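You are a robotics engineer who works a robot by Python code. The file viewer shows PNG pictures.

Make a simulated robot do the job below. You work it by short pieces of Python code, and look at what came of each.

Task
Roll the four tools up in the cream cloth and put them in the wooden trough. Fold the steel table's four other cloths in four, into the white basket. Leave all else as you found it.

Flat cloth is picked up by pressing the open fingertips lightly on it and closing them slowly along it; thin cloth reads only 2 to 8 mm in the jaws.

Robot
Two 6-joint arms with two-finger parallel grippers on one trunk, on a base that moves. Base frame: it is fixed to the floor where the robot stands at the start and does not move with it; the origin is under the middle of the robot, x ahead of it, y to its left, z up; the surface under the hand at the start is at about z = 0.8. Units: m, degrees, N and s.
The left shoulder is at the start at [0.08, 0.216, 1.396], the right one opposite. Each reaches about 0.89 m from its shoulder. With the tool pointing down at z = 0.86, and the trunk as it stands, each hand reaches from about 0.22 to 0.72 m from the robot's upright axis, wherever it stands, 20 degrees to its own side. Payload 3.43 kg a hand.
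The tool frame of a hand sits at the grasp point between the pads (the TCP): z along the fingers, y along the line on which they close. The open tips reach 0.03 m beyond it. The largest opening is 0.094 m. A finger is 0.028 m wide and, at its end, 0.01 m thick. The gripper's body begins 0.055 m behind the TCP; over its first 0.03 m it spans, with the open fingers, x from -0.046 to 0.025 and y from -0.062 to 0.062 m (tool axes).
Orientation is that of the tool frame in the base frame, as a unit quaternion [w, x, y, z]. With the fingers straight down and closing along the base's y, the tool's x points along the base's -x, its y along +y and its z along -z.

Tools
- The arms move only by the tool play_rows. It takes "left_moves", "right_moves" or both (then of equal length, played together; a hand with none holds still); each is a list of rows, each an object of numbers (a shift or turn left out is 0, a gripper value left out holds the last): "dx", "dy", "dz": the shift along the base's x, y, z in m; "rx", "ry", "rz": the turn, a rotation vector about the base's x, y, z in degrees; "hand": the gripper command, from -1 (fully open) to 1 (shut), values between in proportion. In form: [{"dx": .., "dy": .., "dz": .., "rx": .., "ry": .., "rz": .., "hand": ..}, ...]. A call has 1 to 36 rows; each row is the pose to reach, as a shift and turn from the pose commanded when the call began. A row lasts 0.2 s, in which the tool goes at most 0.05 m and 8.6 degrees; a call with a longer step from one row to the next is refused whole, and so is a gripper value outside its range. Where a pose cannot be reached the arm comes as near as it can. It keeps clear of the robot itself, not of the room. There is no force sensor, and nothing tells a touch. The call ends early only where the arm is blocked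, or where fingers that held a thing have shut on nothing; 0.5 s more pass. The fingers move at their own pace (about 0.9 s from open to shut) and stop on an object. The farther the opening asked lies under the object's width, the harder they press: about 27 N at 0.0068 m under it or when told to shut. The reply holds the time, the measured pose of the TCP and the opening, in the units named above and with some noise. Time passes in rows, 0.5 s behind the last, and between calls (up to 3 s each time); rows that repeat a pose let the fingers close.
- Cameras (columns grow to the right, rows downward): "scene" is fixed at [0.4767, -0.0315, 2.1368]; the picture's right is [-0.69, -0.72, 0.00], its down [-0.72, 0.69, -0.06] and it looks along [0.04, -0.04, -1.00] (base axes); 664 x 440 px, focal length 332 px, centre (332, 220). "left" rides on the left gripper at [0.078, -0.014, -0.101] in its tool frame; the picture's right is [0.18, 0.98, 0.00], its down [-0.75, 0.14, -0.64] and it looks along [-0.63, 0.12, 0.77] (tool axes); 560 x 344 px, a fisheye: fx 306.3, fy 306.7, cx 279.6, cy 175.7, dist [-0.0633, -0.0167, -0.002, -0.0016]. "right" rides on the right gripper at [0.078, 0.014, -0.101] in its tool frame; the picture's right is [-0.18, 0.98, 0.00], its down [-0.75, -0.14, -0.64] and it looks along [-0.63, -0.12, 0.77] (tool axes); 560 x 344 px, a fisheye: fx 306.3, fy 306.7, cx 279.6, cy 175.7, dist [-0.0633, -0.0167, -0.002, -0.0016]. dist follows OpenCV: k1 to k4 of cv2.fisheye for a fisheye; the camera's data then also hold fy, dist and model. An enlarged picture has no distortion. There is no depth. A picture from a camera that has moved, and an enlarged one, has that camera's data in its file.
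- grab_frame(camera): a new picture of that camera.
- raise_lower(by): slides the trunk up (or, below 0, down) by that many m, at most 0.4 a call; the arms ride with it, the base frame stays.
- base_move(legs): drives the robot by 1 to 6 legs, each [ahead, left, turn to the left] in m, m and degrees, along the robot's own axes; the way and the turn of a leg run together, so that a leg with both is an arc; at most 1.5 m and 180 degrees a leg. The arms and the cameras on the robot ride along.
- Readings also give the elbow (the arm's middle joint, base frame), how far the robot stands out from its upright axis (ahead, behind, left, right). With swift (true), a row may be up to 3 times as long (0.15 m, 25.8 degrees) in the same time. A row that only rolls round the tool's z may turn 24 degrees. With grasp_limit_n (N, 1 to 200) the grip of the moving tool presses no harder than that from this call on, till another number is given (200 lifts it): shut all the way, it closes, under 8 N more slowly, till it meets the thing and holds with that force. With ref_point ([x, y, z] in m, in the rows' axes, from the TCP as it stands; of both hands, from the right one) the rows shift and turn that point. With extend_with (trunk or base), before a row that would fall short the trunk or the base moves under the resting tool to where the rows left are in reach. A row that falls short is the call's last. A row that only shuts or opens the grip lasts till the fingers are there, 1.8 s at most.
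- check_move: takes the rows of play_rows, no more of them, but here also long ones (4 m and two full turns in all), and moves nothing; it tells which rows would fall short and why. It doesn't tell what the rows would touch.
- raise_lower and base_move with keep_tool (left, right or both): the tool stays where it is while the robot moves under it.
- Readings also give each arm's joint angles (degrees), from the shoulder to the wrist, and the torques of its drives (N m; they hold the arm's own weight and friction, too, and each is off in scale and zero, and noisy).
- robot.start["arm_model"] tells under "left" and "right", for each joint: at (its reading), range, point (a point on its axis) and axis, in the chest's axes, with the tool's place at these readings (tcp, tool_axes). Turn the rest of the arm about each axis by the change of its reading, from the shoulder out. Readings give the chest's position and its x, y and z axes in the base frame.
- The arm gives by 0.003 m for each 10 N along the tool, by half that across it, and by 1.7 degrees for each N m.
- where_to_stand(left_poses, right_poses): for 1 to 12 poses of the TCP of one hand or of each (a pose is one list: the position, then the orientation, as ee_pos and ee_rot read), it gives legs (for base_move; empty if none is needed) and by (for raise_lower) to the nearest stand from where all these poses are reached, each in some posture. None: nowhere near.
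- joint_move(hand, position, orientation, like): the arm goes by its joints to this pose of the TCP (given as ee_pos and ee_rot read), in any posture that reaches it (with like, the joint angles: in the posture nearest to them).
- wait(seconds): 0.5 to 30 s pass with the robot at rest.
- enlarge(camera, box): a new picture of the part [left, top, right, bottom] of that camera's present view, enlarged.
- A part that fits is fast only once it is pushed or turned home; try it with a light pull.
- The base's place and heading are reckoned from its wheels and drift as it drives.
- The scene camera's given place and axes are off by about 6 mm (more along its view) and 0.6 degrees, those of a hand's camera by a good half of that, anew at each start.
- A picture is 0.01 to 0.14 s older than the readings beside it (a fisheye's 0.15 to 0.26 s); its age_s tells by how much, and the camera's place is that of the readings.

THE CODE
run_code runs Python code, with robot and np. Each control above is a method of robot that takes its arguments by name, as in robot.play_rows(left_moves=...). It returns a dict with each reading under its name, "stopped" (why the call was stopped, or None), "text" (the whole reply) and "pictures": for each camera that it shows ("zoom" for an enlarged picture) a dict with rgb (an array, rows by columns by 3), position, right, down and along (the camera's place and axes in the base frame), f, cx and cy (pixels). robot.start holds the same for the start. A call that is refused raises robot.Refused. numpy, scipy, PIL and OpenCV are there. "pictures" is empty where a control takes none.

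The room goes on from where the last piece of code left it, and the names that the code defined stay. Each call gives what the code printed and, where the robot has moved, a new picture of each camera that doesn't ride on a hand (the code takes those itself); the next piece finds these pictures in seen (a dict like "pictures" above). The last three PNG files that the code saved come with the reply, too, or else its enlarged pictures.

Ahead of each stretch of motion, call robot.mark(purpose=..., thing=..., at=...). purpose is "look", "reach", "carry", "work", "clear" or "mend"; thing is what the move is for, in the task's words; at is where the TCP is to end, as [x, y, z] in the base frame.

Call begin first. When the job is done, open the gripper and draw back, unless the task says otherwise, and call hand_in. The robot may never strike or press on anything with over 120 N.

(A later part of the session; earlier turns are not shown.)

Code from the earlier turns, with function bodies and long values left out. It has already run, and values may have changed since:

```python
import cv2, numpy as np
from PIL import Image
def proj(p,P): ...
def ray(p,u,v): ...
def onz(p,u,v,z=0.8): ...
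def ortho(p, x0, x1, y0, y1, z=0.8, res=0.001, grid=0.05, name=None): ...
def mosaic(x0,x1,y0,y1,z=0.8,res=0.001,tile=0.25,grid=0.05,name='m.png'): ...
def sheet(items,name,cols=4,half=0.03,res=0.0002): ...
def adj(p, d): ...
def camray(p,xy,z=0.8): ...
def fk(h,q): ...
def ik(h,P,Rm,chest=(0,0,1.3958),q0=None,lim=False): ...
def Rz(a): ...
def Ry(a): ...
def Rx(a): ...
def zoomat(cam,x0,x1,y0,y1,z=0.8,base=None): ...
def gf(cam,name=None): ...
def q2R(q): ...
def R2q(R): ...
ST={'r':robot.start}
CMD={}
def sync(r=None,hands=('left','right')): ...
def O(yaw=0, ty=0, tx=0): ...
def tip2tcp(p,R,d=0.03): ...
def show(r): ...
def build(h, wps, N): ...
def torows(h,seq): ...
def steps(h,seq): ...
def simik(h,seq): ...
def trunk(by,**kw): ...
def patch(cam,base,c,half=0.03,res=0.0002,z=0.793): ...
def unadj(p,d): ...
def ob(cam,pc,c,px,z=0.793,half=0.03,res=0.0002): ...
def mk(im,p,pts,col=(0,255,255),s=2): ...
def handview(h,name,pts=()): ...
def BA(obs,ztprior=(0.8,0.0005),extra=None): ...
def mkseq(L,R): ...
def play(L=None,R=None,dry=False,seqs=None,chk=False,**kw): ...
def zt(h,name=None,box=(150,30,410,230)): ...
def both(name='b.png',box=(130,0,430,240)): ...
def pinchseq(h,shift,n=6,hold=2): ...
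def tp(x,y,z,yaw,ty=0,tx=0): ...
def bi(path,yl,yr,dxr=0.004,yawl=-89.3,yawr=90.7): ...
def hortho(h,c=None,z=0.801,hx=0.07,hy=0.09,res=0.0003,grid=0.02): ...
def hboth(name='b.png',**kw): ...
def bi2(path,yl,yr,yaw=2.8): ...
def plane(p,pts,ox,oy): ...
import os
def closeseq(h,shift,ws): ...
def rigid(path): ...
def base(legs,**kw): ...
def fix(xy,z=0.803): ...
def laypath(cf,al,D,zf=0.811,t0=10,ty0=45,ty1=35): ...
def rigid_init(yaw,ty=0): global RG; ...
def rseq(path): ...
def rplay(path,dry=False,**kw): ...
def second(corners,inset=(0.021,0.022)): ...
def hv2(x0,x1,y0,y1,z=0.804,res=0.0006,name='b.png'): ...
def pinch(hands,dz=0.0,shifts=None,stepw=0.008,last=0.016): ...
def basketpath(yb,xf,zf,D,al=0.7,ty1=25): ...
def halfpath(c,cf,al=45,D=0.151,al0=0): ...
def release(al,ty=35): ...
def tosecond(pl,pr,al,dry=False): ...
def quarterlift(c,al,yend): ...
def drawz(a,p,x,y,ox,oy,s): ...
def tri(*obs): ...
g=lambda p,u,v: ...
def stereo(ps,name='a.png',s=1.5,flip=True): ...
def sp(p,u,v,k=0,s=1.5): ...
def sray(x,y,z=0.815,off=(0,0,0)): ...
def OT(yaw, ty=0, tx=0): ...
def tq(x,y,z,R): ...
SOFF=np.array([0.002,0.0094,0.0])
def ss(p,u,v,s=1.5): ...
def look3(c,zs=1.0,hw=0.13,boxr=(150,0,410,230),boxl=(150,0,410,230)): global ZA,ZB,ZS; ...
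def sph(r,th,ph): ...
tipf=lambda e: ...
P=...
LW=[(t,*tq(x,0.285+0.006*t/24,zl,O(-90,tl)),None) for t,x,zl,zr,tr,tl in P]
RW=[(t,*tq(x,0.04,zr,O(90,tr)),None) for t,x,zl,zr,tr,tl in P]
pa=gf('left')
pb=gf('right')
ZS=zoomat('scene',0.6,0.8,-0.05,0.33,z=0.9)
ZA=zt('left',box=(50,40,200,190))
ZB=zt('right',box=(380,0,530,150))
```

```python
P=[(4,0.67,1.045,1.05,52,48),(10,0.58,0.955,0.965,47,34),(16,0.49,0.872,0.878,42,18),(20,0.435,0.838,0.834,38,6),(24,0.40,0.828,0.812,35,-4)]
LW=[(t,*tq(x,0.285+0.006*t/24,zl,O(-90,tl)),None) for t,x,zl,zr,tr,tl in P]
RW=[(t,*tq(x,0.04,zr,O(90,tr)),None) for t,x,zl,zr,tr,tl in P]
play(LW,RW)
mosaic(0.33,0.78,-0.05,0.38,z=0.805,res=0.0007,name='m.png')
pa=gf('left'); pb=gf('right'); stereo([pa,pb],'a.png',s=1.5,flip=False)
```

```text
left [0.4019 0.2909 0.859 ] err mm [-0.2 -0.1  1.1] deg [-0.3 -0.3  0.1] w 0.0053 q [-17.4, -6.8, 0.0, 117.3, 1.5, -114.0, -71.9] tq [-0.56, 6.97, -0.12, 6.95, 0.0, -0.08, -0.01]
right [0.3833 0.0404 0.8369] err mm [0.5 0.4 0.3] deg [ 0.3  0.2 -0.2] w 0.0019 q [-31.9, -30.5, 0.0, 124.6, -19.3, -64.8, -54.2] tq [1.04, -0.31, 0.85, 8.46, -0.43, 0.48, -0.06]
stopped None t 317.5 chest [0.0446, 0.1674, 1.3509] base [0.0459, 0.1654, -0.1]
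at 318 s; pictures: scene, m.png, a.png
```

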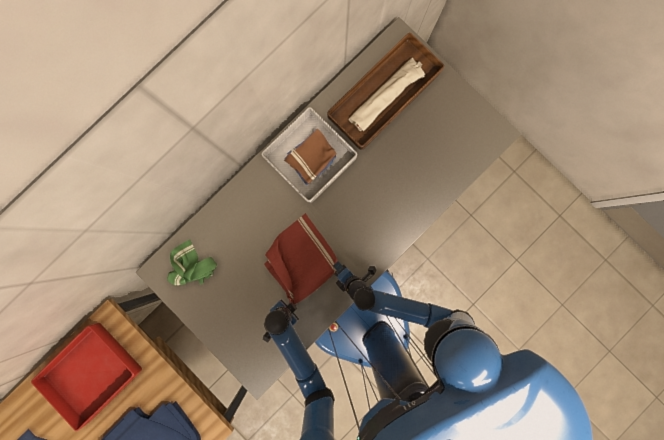

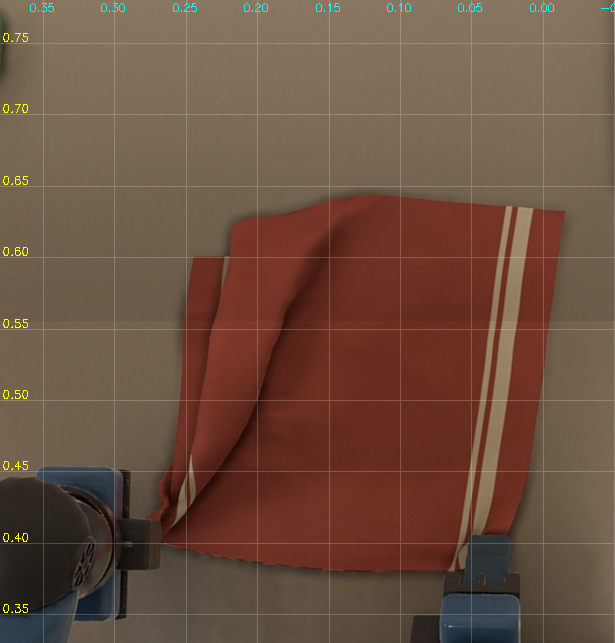

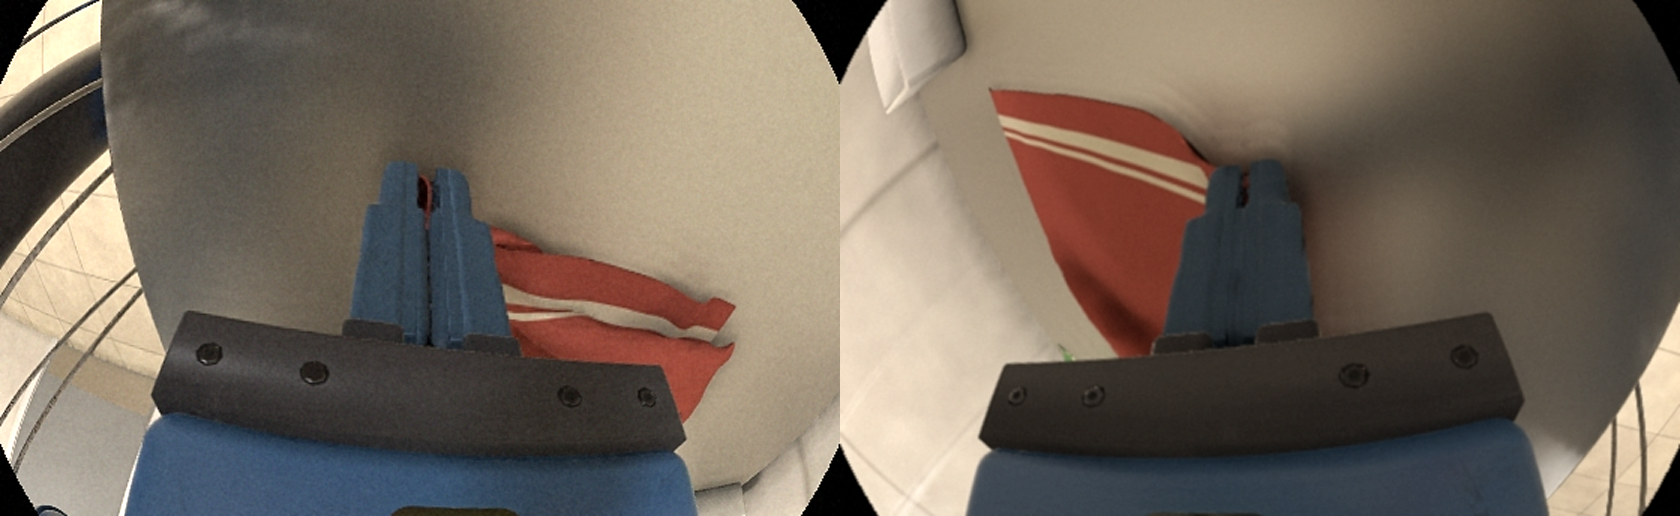

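```python
robot.mark(purpose='clear',thing='red cloth corners',at=[0.45,0.0,0.885])
LW=[(1,*tq(0.40,0.291,0.828,O(-90,-4)),0.016),(3,*tq(0.40,0.293,0.828,O(-90,-4)),0.04),(7,*tq(0.40,0.325,0.84,O(-90,4)),0.045),(14,*tq(0.46,0.33,0.85,O(-90,10)),0.045)]
RW=[(1,*tq(0.40,0.04,0.814,O(90,35)),0.014),(2,*tq(0.40,0.04,0.816,O(90,35)),0.014),(5,*tq(0.378,0.04,0.83,O(90,33)),0.016),(8,*tq(0.376,0.03,0.858,O(90,26)),0.025),(14,*tq(0.45,0.0,0.858,O(90,12)),0.045)]
play(LW,RW,dry=True)
play(LW,RW)
mosaic(0.33,0.70,-0.05,0.36,z=0.805,res=0.0006,name='m.png')
pa=gf('left'); pb=gf('right'); stereo([pa,pb],'a.png',s=1.5,flip=False)
```

```text
left n 14 step 0.012 2.7 ikerr 0.00 qmin [ -17.  -13.    0.  117.   -2. -114.  -80.] qmax [ -10.   -7.    0.  125.    1. -104.  -72.]
right n 14 step 0.021 3.0 ikerr 0.00 qmin [ -35.  -33.    0.  124.  -20. -103.  -81.] qmax [-10.  -9.   0. 136.  -2. -65. -52.]
left [0.4547 0.3298 0.8806] err mm [-0.1 -0.2  1.1] deg [-0.2  0.2  0.1] w 0.0445 q [-10.0, -6.7, 0.0, 120.8, -1.5, -104.5, -80.4] tq [-0.77, 6.61, -0.05, 7.3, -0.07, 0.27, -0.02]
right [0.4446 0.0006 0.888 ] err mm [0.8 0.6 0.7] deg [0.2 0.3 0.1] w 0.0447 q [-9.8, -9.1, 0.0, 124.2, -1.8, -103.6, -80.8] tq [1.22, 5.38, 0.66, 8.03, -0.17, 0.1, 0.01]
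stopped None t 320.8 chest [0.0449, 0.1673, 1.3509] base [0.0459, 0.1654, -0.1]
at 321 s; pictures: scene, m.png, a.png
```

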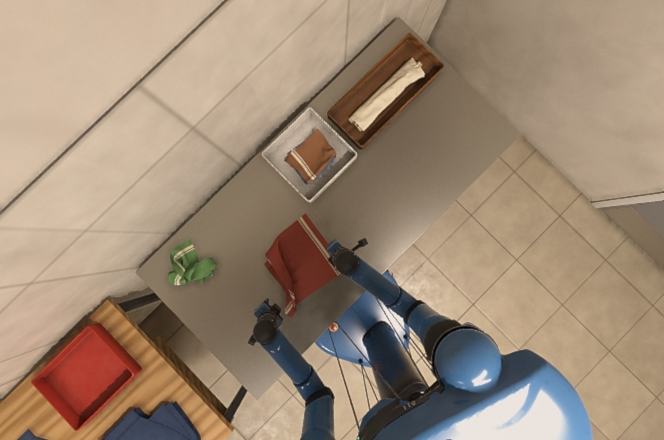

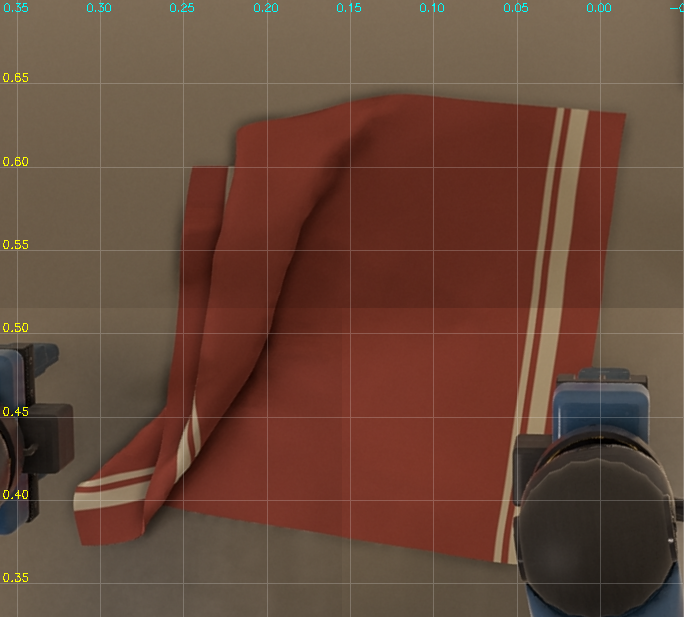

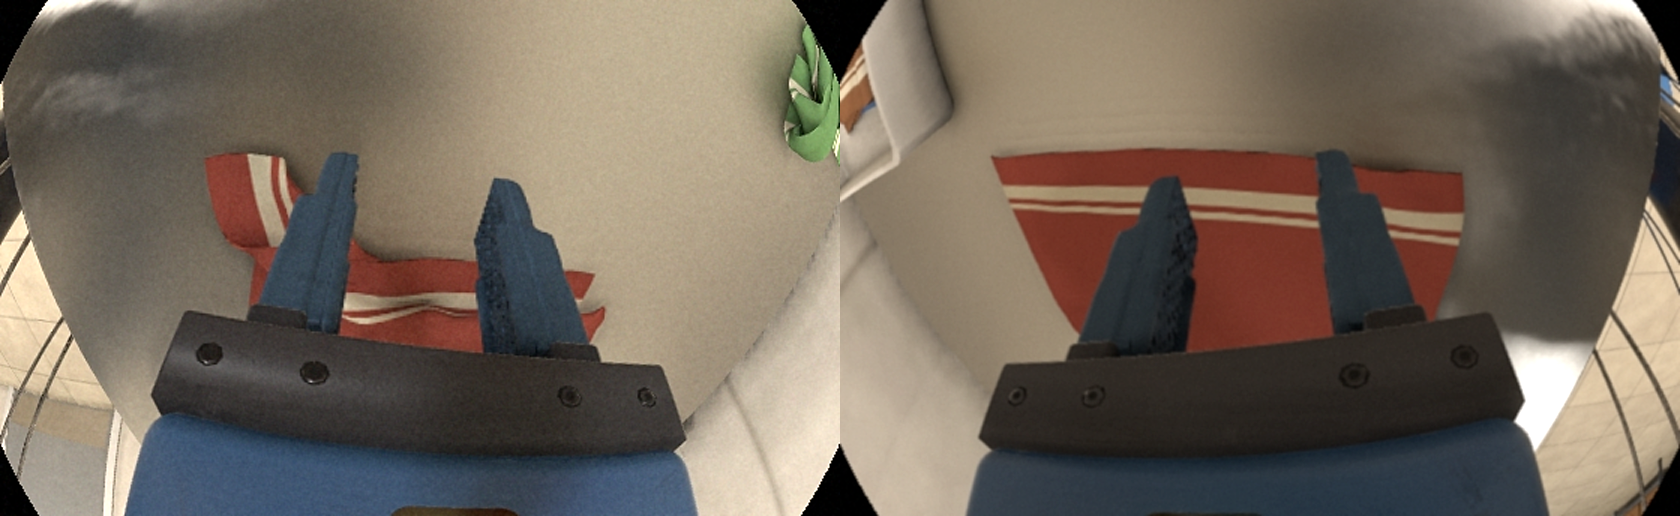

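```python
im=mosaic(0.36,0.64,0.16,0.33,z=0.805,res=0.0003,tile=0.15,grid=0.02,name='m.png')
I=np.array(Image.open('m.png')); Image.fromarray(np.clip(I*1.6,0,255).astype(np.uint8)).save('m.png')
ZA=zt('left',box=(120,80,290,250)); ZB=zt('left',box=(260,110,420,270))
Image.fromarray(np.clip(np.hstack([ZA['rgb'],ZB['rgb']])*1.4,0,255).astype(np.uint8)).save('a.png')
```

```text
at 321 s; pictures: m.png, a.png
```

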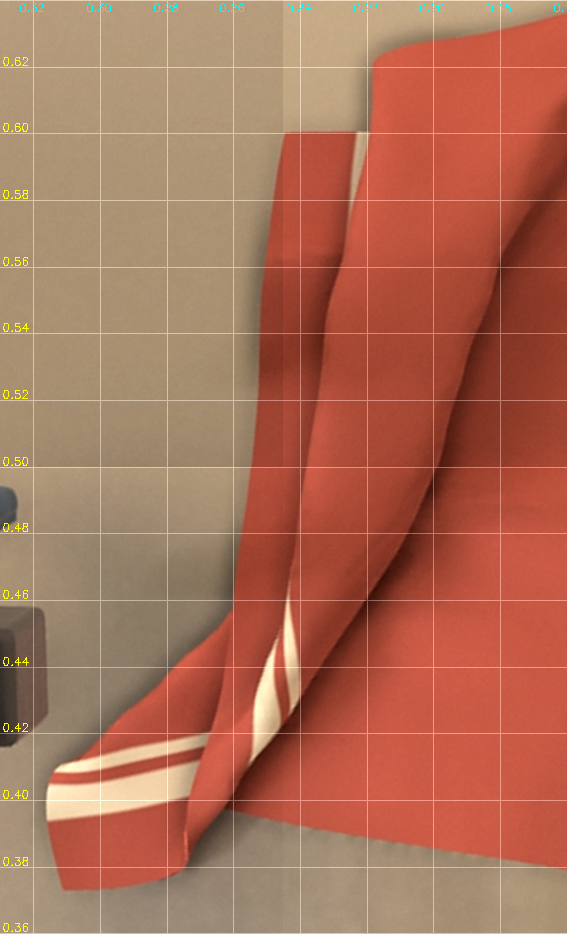

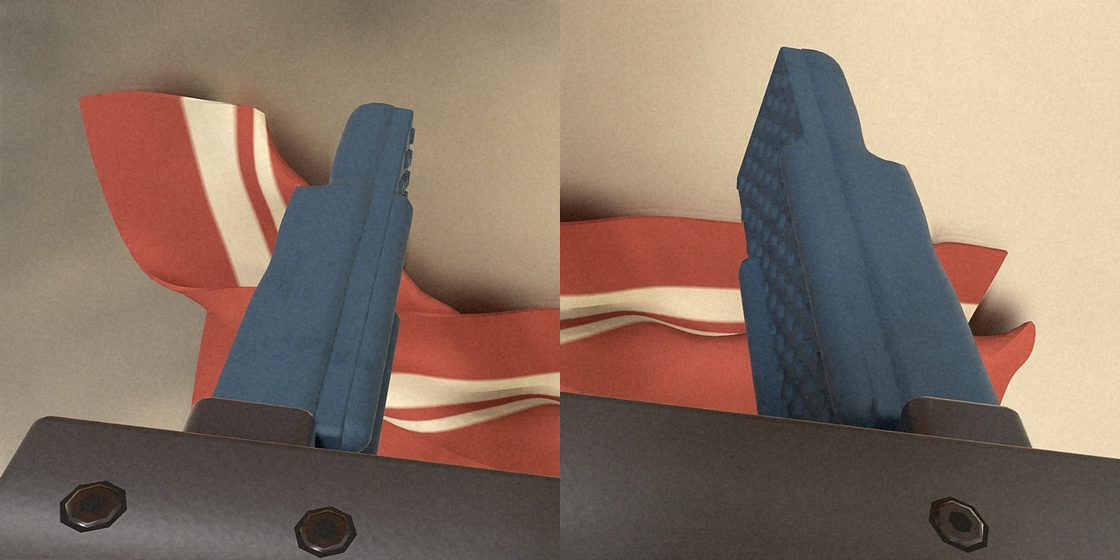

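```python
p=gf('right'); ortho(p,0.33,0.67,-0.05,0.10,z=0.802,res=0.0005,grid=0.05,name='a.png')
p=gf('left'); ortho(p,0.33,0.67,0.2,0.35,z=0.802,res=0.0005,grid=0.05,name='b.png')
Image.fromarray(np.hstack([np.array(Image.open('b.png')),np.array(Image.open('a.png'))])).save('a.png'); os.remove('b.png')
```

```text
at 321 s; pictures: a.png
```

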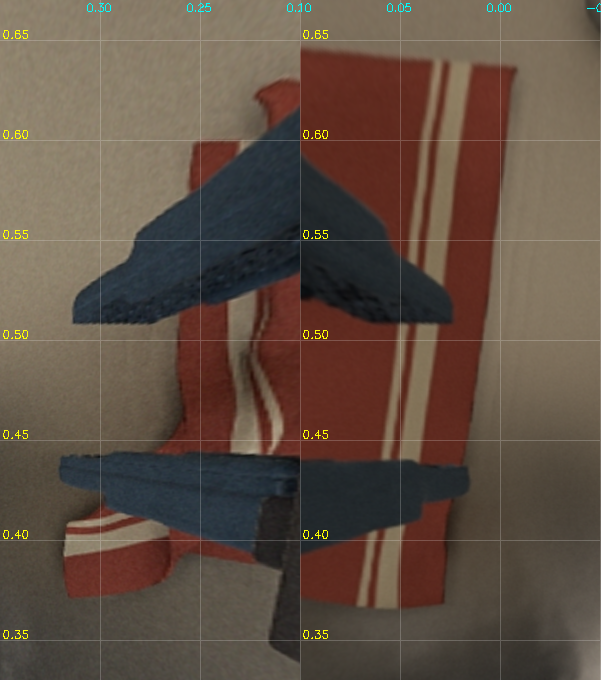

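```python
robot.mark(purpose='reach',thing='side edges of the red cloth',at=[0.502,0.034,0.83])
LW=[(6,[0.512,0.264,0.856],O(-95,1),0.04),(10,[0.517,0.257,0.8298],O(-95),0.04)]
RW=[(6,[0.498,0.031,0.858],O(83,1),0.045),(10,[0.502,0.034,0.8298],O(82.5),0.045)]
play(LW,RW,dry=True); play(LW,RW)
both('b.png',box=(150,30,410,230))
```

```text
left n 10 step 0.021 2.4 ikerr 0.00 qmin [ -18.   -6.    0.   94.   -2. -108.  -80.] qmax [ -11.    9.    0.  120.    0. -103.  -77.]
right n 10 step 0.016 3.1 ikerr 0.00 qmin [ -12.   -8.    0.   99.   -2. -109.  -80.] qmax [ -10.    5.    0.  123.   -0. -104.  -70.]
left [0.5162 0.2567 0.8317] err mm [-0.8 -0.3  1.9] deg [-0.  -0.2  0.2] w 0.0387 q [-17.8, 9.1, 0.0, 94.3, 0.0, -103.3, -77.0] tq [-0.55, 11.69, -0.15, 6.44, -0.04, -0.03, -0.04]
right [0.5024 0.0347 0.8318] err mm [0.4 0.7 2. ] deg [ 0.   0.2 -0.2] w 0.0447 q [-12.4, 5.4, 0.0, 99.0, 0.0, -104.5, -69.9] tq [1.06, 8.96, 0.74, 6.87, 0.02, -0.06, 0.04]
stopped None t 323.4 chest [0.0439, 0.1674, 1.351] base [0.0459, 0.1654, -0.1]
at 323 s; pictures: scene, b.png
```

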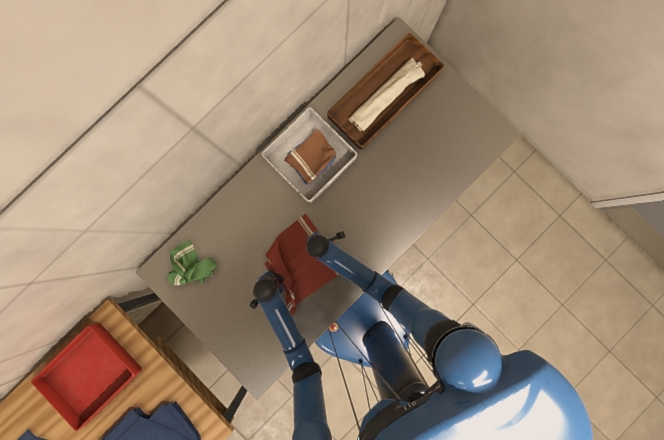

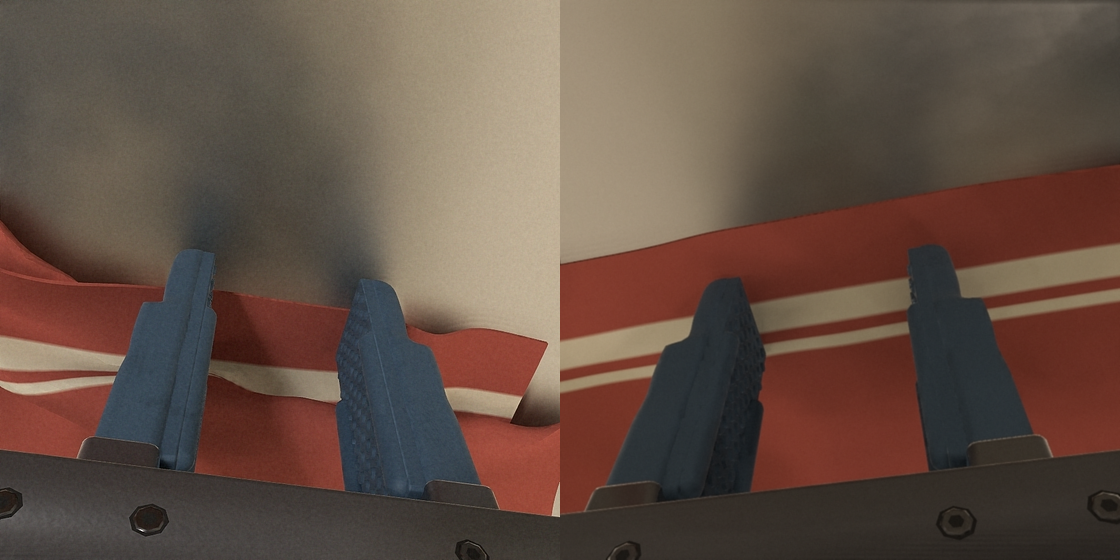

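```python
pinch(('left','right'))
both('b.png',box=(150,30,410,230))
```

```text
left [0.517  0.2567 0.8316] err mm [ 0.  -0.3  1.8] deg [-0.2 -0.1  0.2] w 0.0024 q [-17.7, 9.2, 0.0, 94.1, 0.2, -103.3, -77.0] tq [-0.29, 11.3, -0.36, 6.56, -0.13, 0.07, -0.04]
right [0.5024 0.035  0.8319] err mm [0.4 1.  2.1] deg [ 0.   0.3 -0. ] w 0.0024 q [-12.4, 5.5, 0.0, 98.8, 0.1, -104.7, -70.0] tq [1.04, 9.39, 0.85, 7.49, 0.06, -0.07, -0.12]
stopped None t 327.8 chest [0.0441, 0.1674, 1.3509] base [0.0459, 0.1654, -0.1]
at 328 s; pictures: scene, b.png
```

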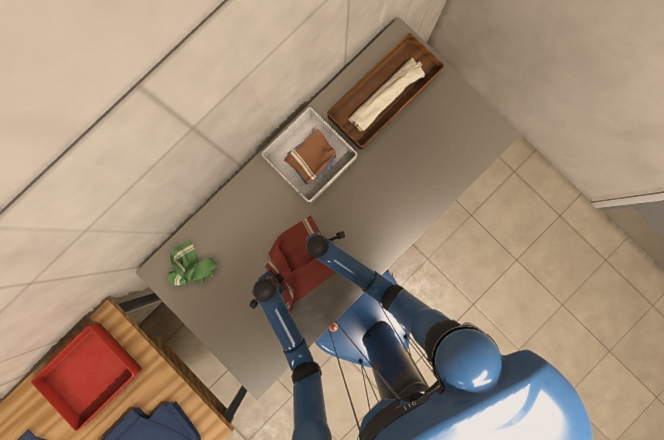

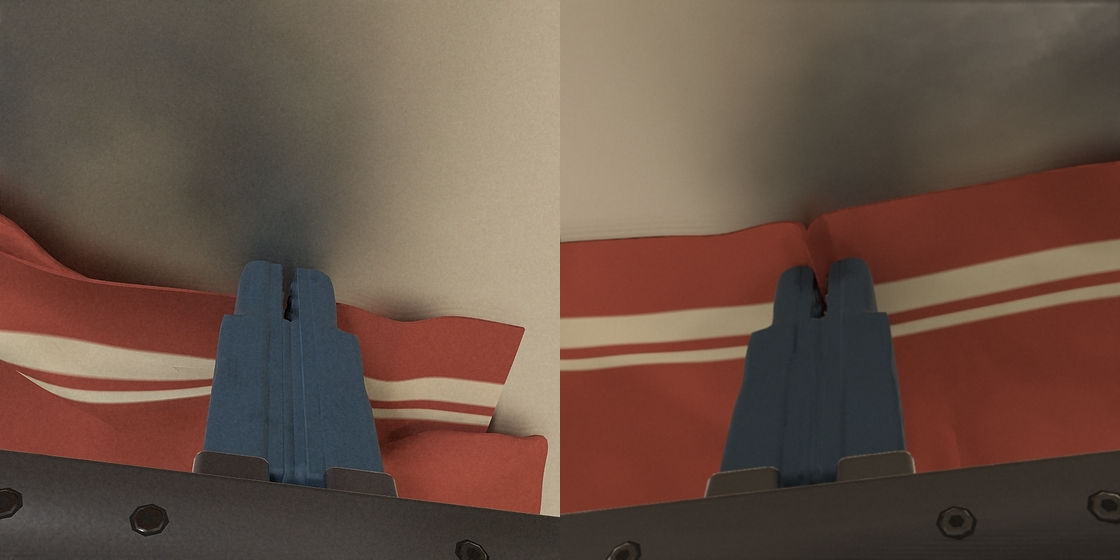

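```python
robot.mark(purpose='work',thing='red cloth: pull the pleat out',at=[0.579,0.321,0.845])
LW=[(4,[0.532,0.272,0.86],O(-96),None),(9,[0.562,0.302,0.868],O(-98),None),(14,[0.579,0.321,0.85],O(-98),None)]
RW=[(4,[0.502,0.034,0.836],O(82.5),None),(14,[0.502,0.034,0.836],O(82.5),None)]
play(LW,RW)
mosaic(0.33,0.72,-0.05,0.40,z=0.805,res=0.0006,name='m.png')
pa=gf('left'); pb=gf('right'); stereo([pa,pb],'a.png',s=1.5,flip=False)
```

```text
left [0.5788 0.3207 0.851 ] err mm [-0.2 -0.3  1. ] deg [-0.  -0.3  0.1] w 0.0024 q [-7.8, 16.8, 0.0, 87.3, 0.0, -103.8, -90.0] tq [-0.6, 14.86, -0.38, 7.49, -0.04, 0.06, -0.06]
right [0.5027 0.0345 0.8359] err mm [ 0.7  0.5 -0.1] deg [ 0.1  0.4 -0. ] w 0.0024 q [-12.3, 5.6, 0.0, 99.6, 0.2, -105.5, -70.1] tq [0.75, 10.83, 0.93, 7.66, -0.04, -0.02, -0.09]
stopped None t 330.9 chest [0.0448, 0.1674, 1.3509] base [0.0459, 0.1654, -0.1]
at 331 s; pictures: scene, m.png, a.png
```

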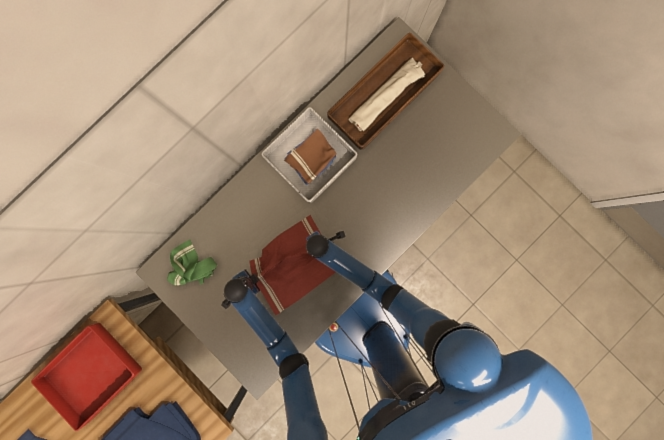

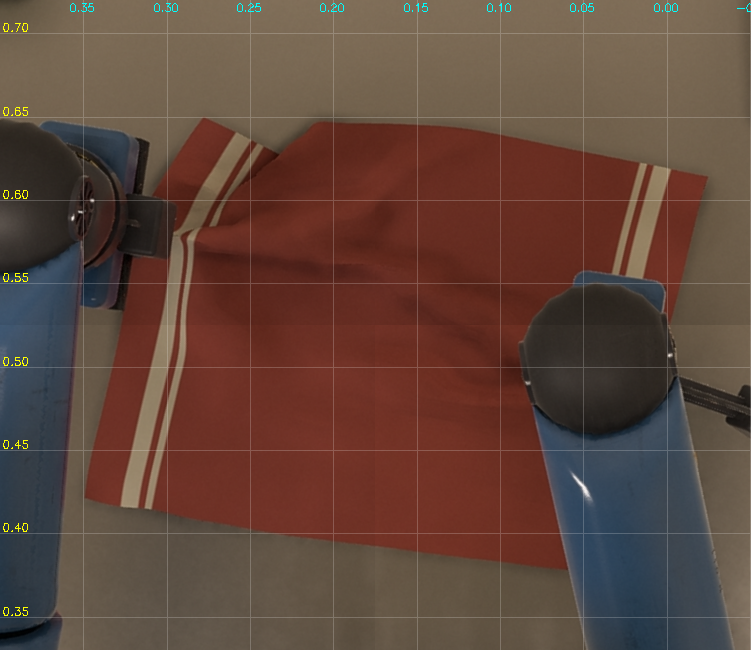

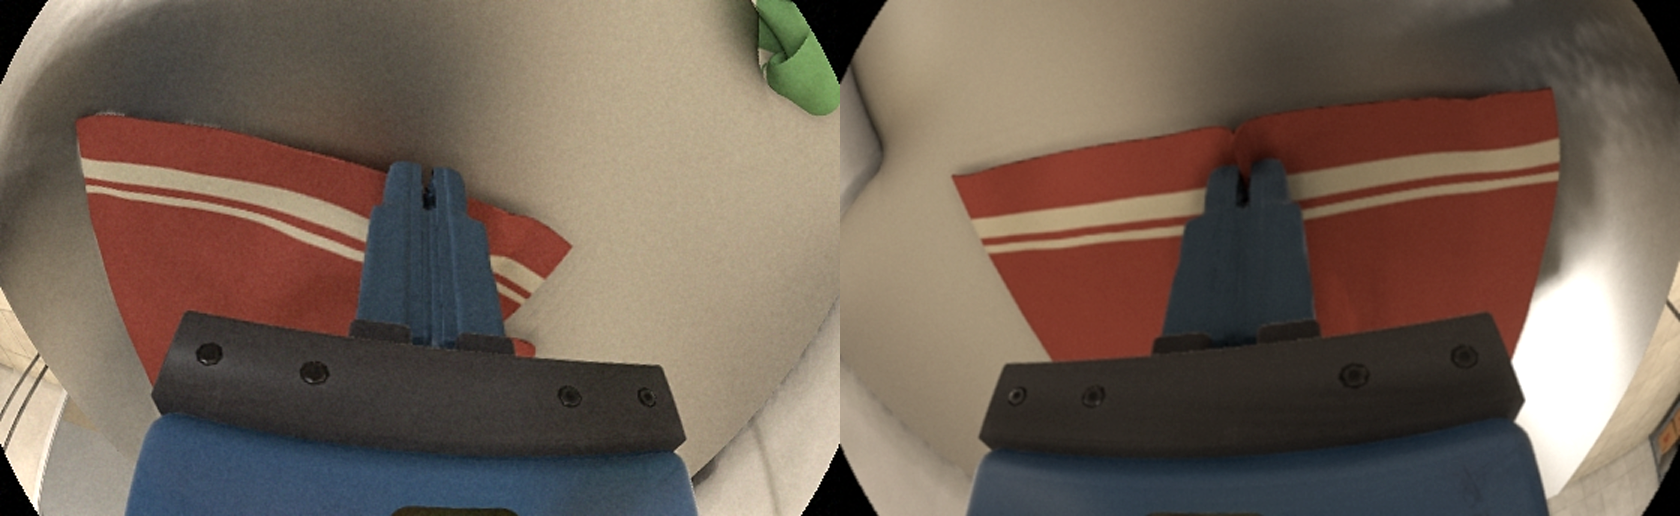

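```python
robot.mark(purpose='reach',thing='midline of the red cloth, left edge',at=[0.553,0.311,0.83])
LW=[(3,[0.582,0.327,0.834],O(-99),None),(4,[0.582,0.327,0.834],O(-99),0.018),(6,[0.582,0.327,0.836],O(-99),0.04),(8,[0.574,0.324,0.852],O(-100),0.045),(11,[0.553,0.311,0.85],O(-100),0.045)]
play(LW,None)
mosaic(0.33,0.72,-0.05,0.40,z=0.802,res=0.0006,name='m.png')
p=gf('right'); ortho(p,0.35,0.70,-0.05,0.10,z=0.802,res=0.0005,grid=0.05,name='a.png')
p=gf('left'); ortho(p,0.35,0.70,0.22,0.40,z=0.802,res=0.0005,grid=0.05,name='b.png')
Image.fromarray(np.hstack([np.array(Image.open('b.png')),np.array(Image.open('a.png'))])).save('a.png'); os.remove('b.png')
```

```text
left [0.5524 0.3107 0.8513] err mm [-0.6 -0.3  1.3] deg [-0.  -0.3  0.1] w 0.0454 q [-9.6, 12.9, 0.0, 92.9, 0.0, -105.5, -90.3] tq [-0.2, 13.2, -0.38, 7.55, 0.06, -0.07, -0.05]
right [0.5028 0.0345 0.8358] err mm [ 0.8  0.5 -0.2] deg [ 0.1  0.4 -0. ] w 0.0024 q [-12.3, 5.6, 0.0, 99.6, 0.2, -105.5, -70.1] tq [0.28, 10.27, 0.24, 8.12, -0.01, -0.06, -0.06]
stopped None t 334.0 chest [0.0449, 0.1673, 1.3509] base [0.0459, 0.1654, -0.1]
at 334 s; pictures: scene, m.png, a.png
```

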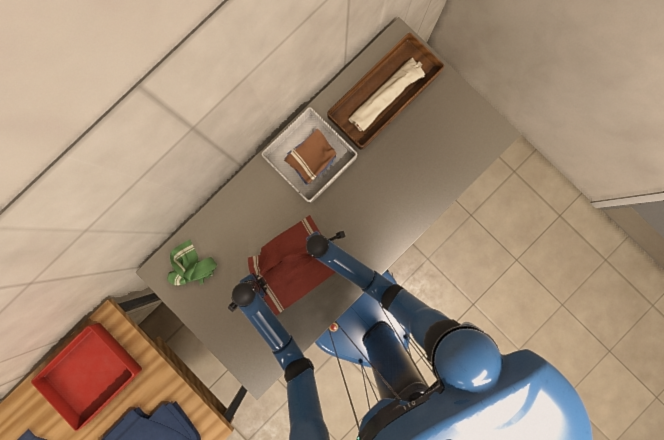

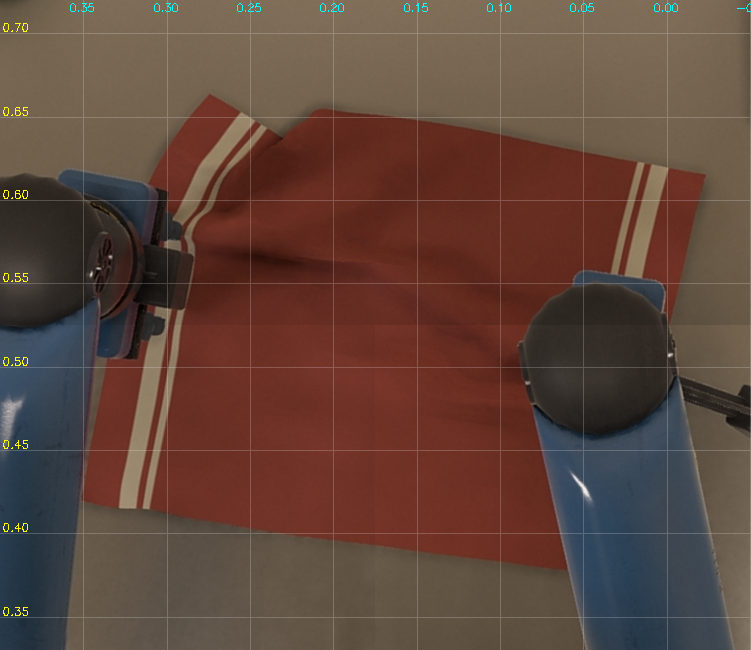

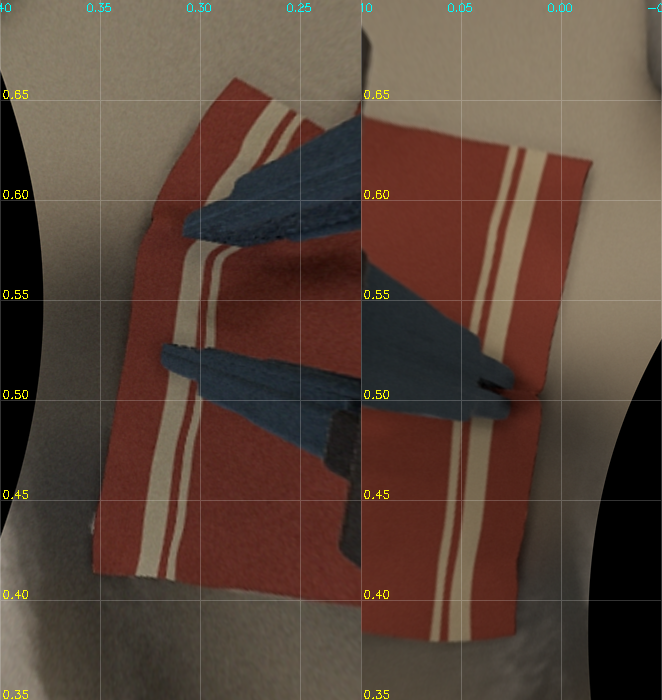

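```python
play([(4,[0.5495,0.311,0.8298],O(-100),0.045)],None)
pinch(('left',))
both('b.png',box=(150,30,410,230))
c=rigid_init(-9.7); print(c,RG)
by=0.1654
cf=np.array([0.44,by+0.12])-0.06*np.array([0.707,0.707])
path=halfpath(c,cf,al=45,D=0.139,al0=-9.7); print(path)
rplay(path,dry=True,chk=True)
```

```text
left [0.5492 0.3105 0.8316] err mm [-0.3 -0.5  1.8] deg [-0.  -0.2  0.1] w 0.0454 q [-9.7, 12.1, 0.0, 90.4, 0.0, -102.2, -90.2] tq [-0.16, 12.65, -0.26, 6.22, -0.09, 0.07, -0.05]
right [0.5025 0.0345 0.8361] err mm [0.5 0.5 0.1] deg [ 0.1  0.4 -0. ] w 0.0024 q [-12.3, 5.6, 0.0, 99.5, 0.2, -105.5, -70.1] tq [1.72, 10.26, 1.33, 7.21, -0.02, -0.03, -0.1]
stopped None t 335.1 chest [0.0444, 0.1673, 1.351] base [0.0459, 0.1654, -0.1]
left [0.549  0.3106 0.8317] err mm [-0.5 -0.4  1.9] deg [-0.   0.   0.1] w 0.0108 q [-9.7, 12.1, 0.0, 90.4, 0.0, -102.5, -90.2] tq [-0.51, 13.02, -0.18, 6.57, -0.04, 0.07, -0.03]
right [0.5027 0.0345 0.8367] err mm [0.7 0.5 0.7] deg [ 0.1  0.4 -0. ] w 0.0024 q [-12.3, 5.6, 0.0, 99.7, 0.2, -105.6, -70.1] tq [1.4, 10.51, 0.88, 7.6, 0.01, -0.08, -0.02]
stopped None t 338.0 chest [0.0447, 0.1674, 1.3509] base [0.0459, 0.1654, -0.1]
[0.5257 0.1725 0.8029] {'left': [array([0.0001, 0.1405, 0.0269]), array([[ 0.0052,  1.    , -0.    ],
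       [ 1.    , -0.0052,  0.    ],
       [-0.    ,  0.    , -1.    ]])], 'right': [array([-0.0001, -0.1405,  0.0331]), array([[ 0.0384, -0.9993, -0.    ],
       [-0.9993, -0.0384, -0.    ],
       [-0.    , -0.    , -1.    ]])]}
[(4, [np.float64(0.5267499999999999), np.float64(0.1725), 0.835], -9.7, 8, None), (9, [np.float64(0.53275), np.float64(0.1725), 0.915], -9.7, 28, None), (14, [np.float64(0.54575), np.float64(0.1725), 0.98], np.float64(-6.699999999999999), 42, None), (23, array([0.5044, 0.3498, 0.961 ]), 45, 47, None), (24, array([0.5044, 0.3498, 0.961 ]), 45, 47, None), (28, array([0.4624, 0.3078, 0.9056]), 45, 45, None), (32, array([0.4251, 0.2705, 0.8503]), 45, 39.0, None), (36, array([0.3976, 0.243 , 0.811 ]), 45, 35, None)]
left n 36 step 0.033 8.4 ikerr 0.00 qmin [ -59.  -33.    0.   91.  -45. -102.  -91.] qmax [ -9.  12.   0. 143.   0. -82.  10.]
right n 36 step 0.036 8.4 ikerr 0.00 qmin [ -26.  -10.    0.  101.  -19. -105. -120.] qmax [-13.  10.   0. 135.  16. -68. -67.]
every row is in reach
at 338 s; pictures: scene, b.png
```

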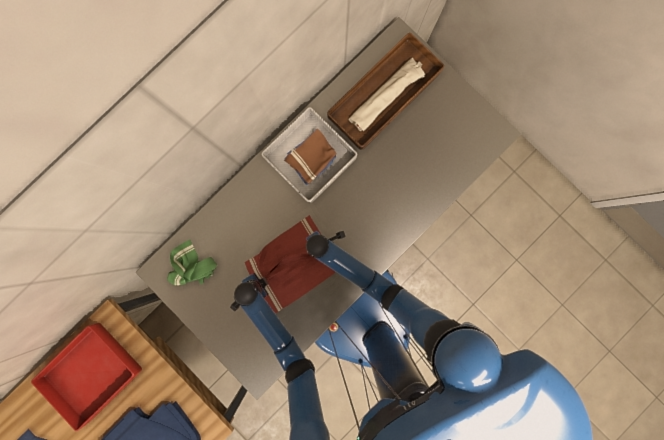

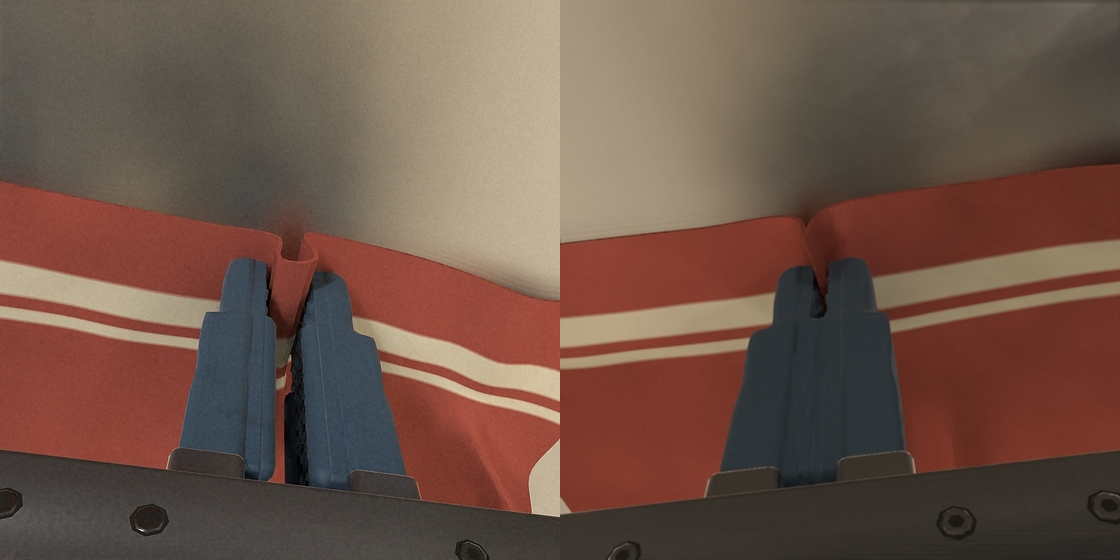

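```python
r=robot.grab_frame(camera='left'); print({k:v for k,v in r.items() if k not in('pictures','text')}); print(r['text'][:600])
both('b.png',box=(220,90,340,210))
```

```text
{'stopped': None, 'taken': ''}
taken
at 338 s; pictures: b.png
```

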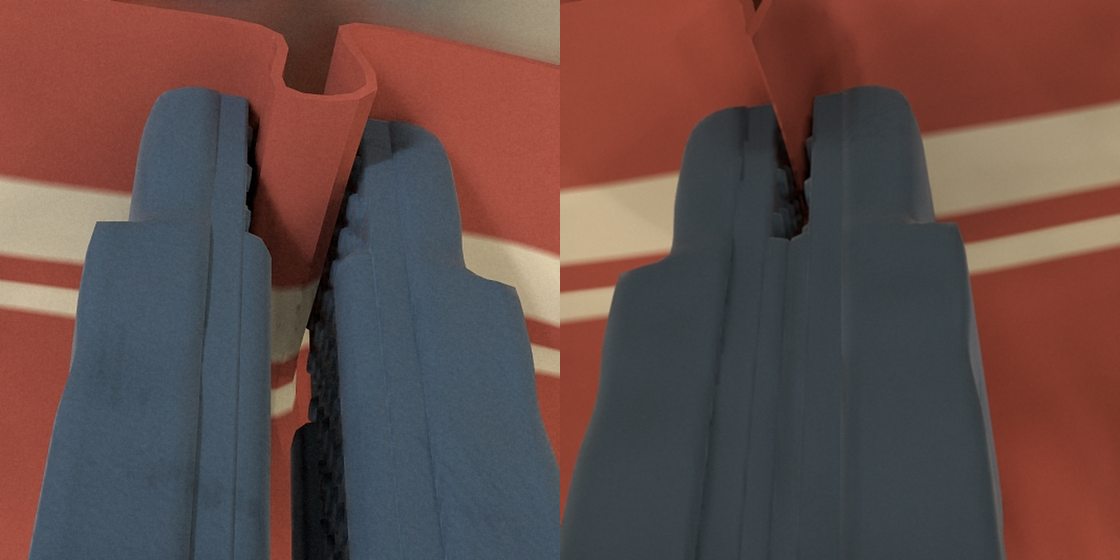

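```python
RG['left'][0][2]=0.03; RG['right'][0][2]=0.03
robot.mark(purpose='work',thing='red cloth: first fold',at=[0.398,0.243,0.835])
p1=[path[0]+(0.0,),path[1]+(0.002,),(14,[c[0]+0.02,c[1],0.968],-6.7,42,None,0.004),path[3]+(0.004,)]
try: rplay(p1)
except RuntimeError: pass
pa=gf('left'); pb=gf('right'); stereo([pa,pb],'a.png',s=1.5,flip=False)
```

```text
left [0.3873 0.435  0.9827] err mm [-0.8 -0.1  1.2] deg [-0.2 -0.1 -0. ] w 0.003 q [-18.9, -27.6, 0.0, 144.3, -41.0, -91.1, -36.8] tq [-0.36, 0.85, -0.17, 6.74, -0.72, 0.43, -0.05]
right [0.5898 0.2341 0.9819] err mm [0.2 0.7 0.5] deg [-0.1  0.3  0.2] w 0.0024 q [-26.1, 10.9, 0.0, 107.8, 14.5, -74.1, -109.5] tq [1.96, 12.32, 0.75, 8.46, 0.28, 0.8, -0.08]
stopped None t 343.2 chest [0.0446, 0.1675, 1.3509] base [0.0459, 0.1654, -0.1]
at 344 s; pictures: scene, a.png
```

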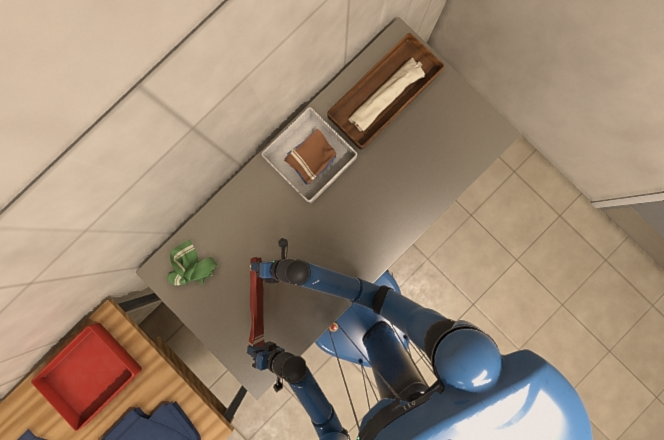

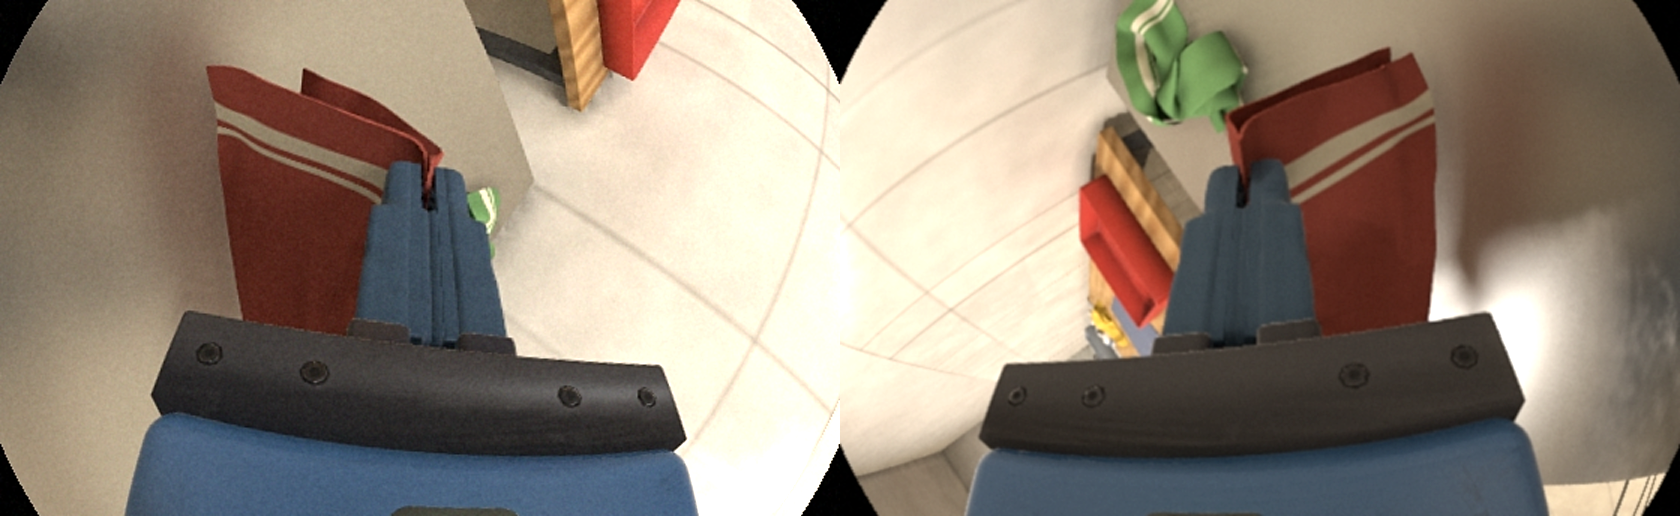

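```python
p2=[(q[0]-24,)+q[1:] for q in path[5:]]
rplay(p2)
robot.mark(purpose='clear',thing='red cloth',at=[0.38,0.225,0.885])
release(45)
mosaic(0.24,0.70,0.05,0.52,z=0.803,res=0.0006,name='m.png');
pa=gf('left'); pb=gf('right'); stereo([pa,pb],'a.png',s=1.5,flip=False)
```

```text
left [0.2845 0.3314 0.8371] err mm [-0.2 -0.2  1.5] deg [-0.3 -0.3  0.1] w 0.003 q [-60.5, -32.7, 0.0, 125.6, -34.4, -101.0, 11.1] tq [-0.01, -1.94, 0.19, 7.09, -0.49, -0.05, -0.07]
right [0.4864 0.1305 0.8358] err mm [0.3 0.5 0.3] deg [ 0.   0.2 -0.1] w 0.0024 q [-18.9, -9.6, 0.0, 109.3, 15.8, -68.4, -119.8] tq [1.44, 5.93, 0.66, 9.24, 0.33, 0.4, -0.05]
stopped None t 347.2 chest [0.0447, 0.1675, 1.3509] base [0.0459, 0.1654, -0.1]
left [0.2802 0.3279 0.8442] err mm [ 12.3  13.1 -42.8] deg [ 3.3 -3.8  0.1] w 0.0139 q [-62.4, -32.6, 0.0, 126.8, -34.3, -103.1, 11.9] tq [-0.64, -0.91, -0.32, 6.77, -0.69, -0.12, -0.03]
right [0.4751 0.1195 0.8483] err mm [  5.8   6.3 -38.6] deg [ 3.5 -3.3 -0.1] w 0.0144 q [-17.6, -11.7, 0.0, 113.4, 16.3, -70.8, -120.6] tq [0.32, 5.46, 0.4, 8.88, 0.33, 0.5, -0.07]
stopped None t 348.5 chest [0.0444, 0.1673, 1.3509] base [0.0459, 0.1654, -0.1]
at 348 s; pictures: scene, m.png, a.png
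```

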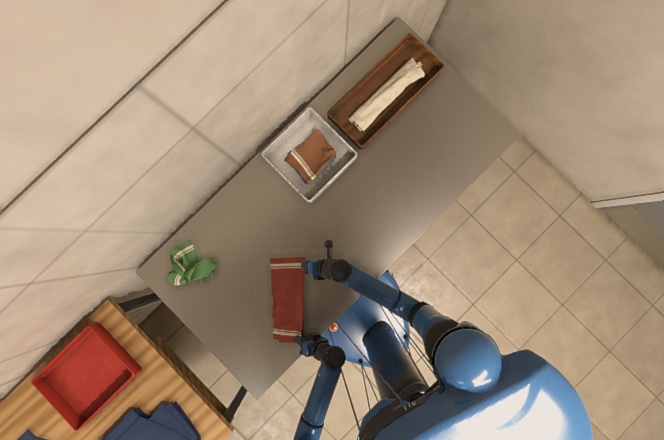

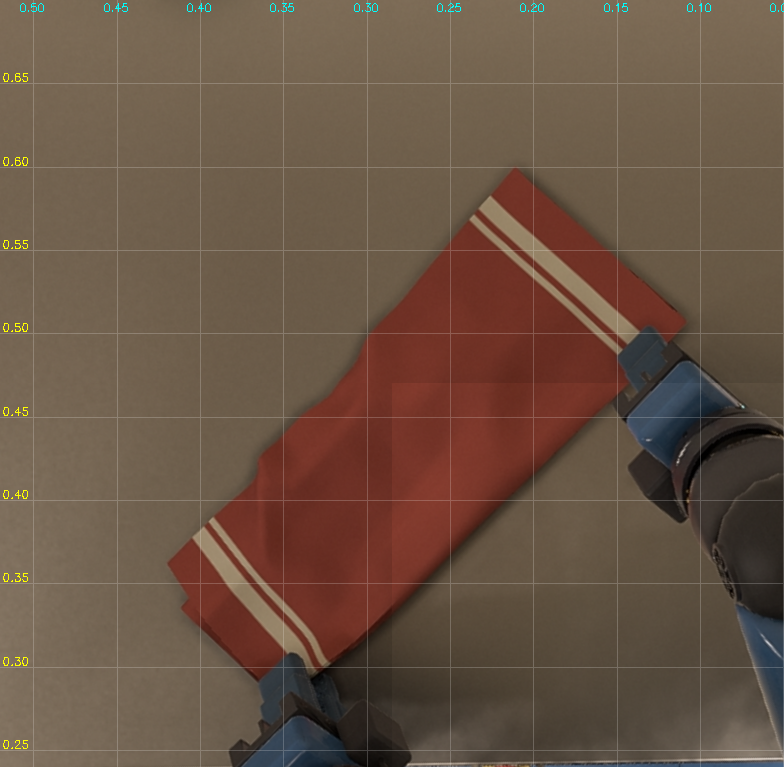

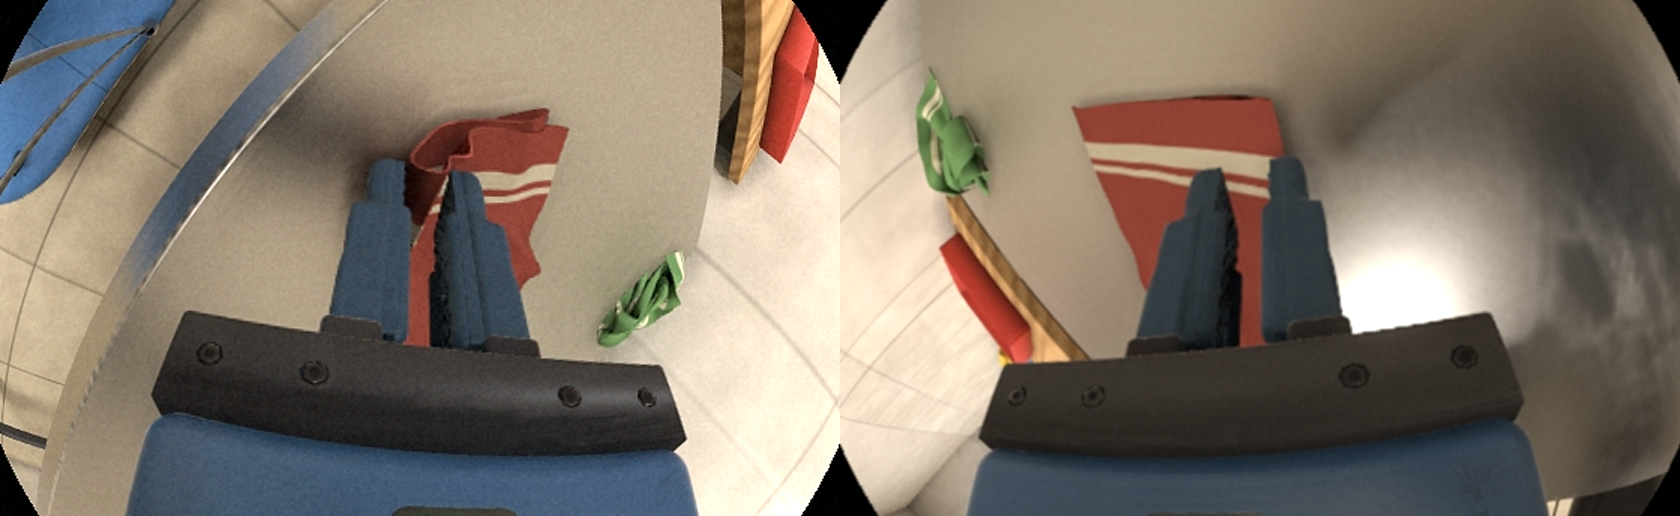

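```python
print(ST['r']['text'][:900]); sync(); 
for h in CMD: CMD[h]['w']=0.014
ZA=zt('left',box=(230,50,400,200)); Image.fromarray(np.clip(ZA['rgb']*1.4,0,255).astype(np.uint8)).save('a.png')
```

```text
clock: 348.5
left_ee_pos: [0.2802, 0.3279, 0.8442]
left_ee_rot: [0.117, 0.366, 0.881, 0.277]
left_grip_width: 0.0139
left_joint angles: [-62.4, -32.6, 0.0, 126.8, -34.3, -103.1, 11.9]
left_joint torques: [-0.64, -0.91, -0.32, 6.77, -0.69, -0.12, -0.03]
left_elbow: [0.049, 0.529, 1.026]
left hand out of reach, approached as far as the arm can: row 4 (row 4: the arm would meet the robot's body; short by 0.011 m and 0.0 degrees)
right_ee_pos: [0.4751, 0.1195, 0.8483]
right_ee_rot: [-0.275, 0.888, -0.349, 0.119]
right_grip_width: 0.0144
right_joint angles: [-17.6, -11.7, 0.0, 113.4, 16.3, -70.8, -120.6]
right_joint torques: [0.32, 5.46, 0.4, 8.88, 0.33, 0.5, -0.07]
right_elbow: [0.089, -0.059, 0.989]
left joints allow a turn about the tool's z of: [180.0, -160.0]
right joints allow a turn about the tool's z of: [290.0, -50.0]
trunk travel left (down, up): [-0.682, 0.158]
robot x, y, heading:
at 348 s; pictures: a.png
```

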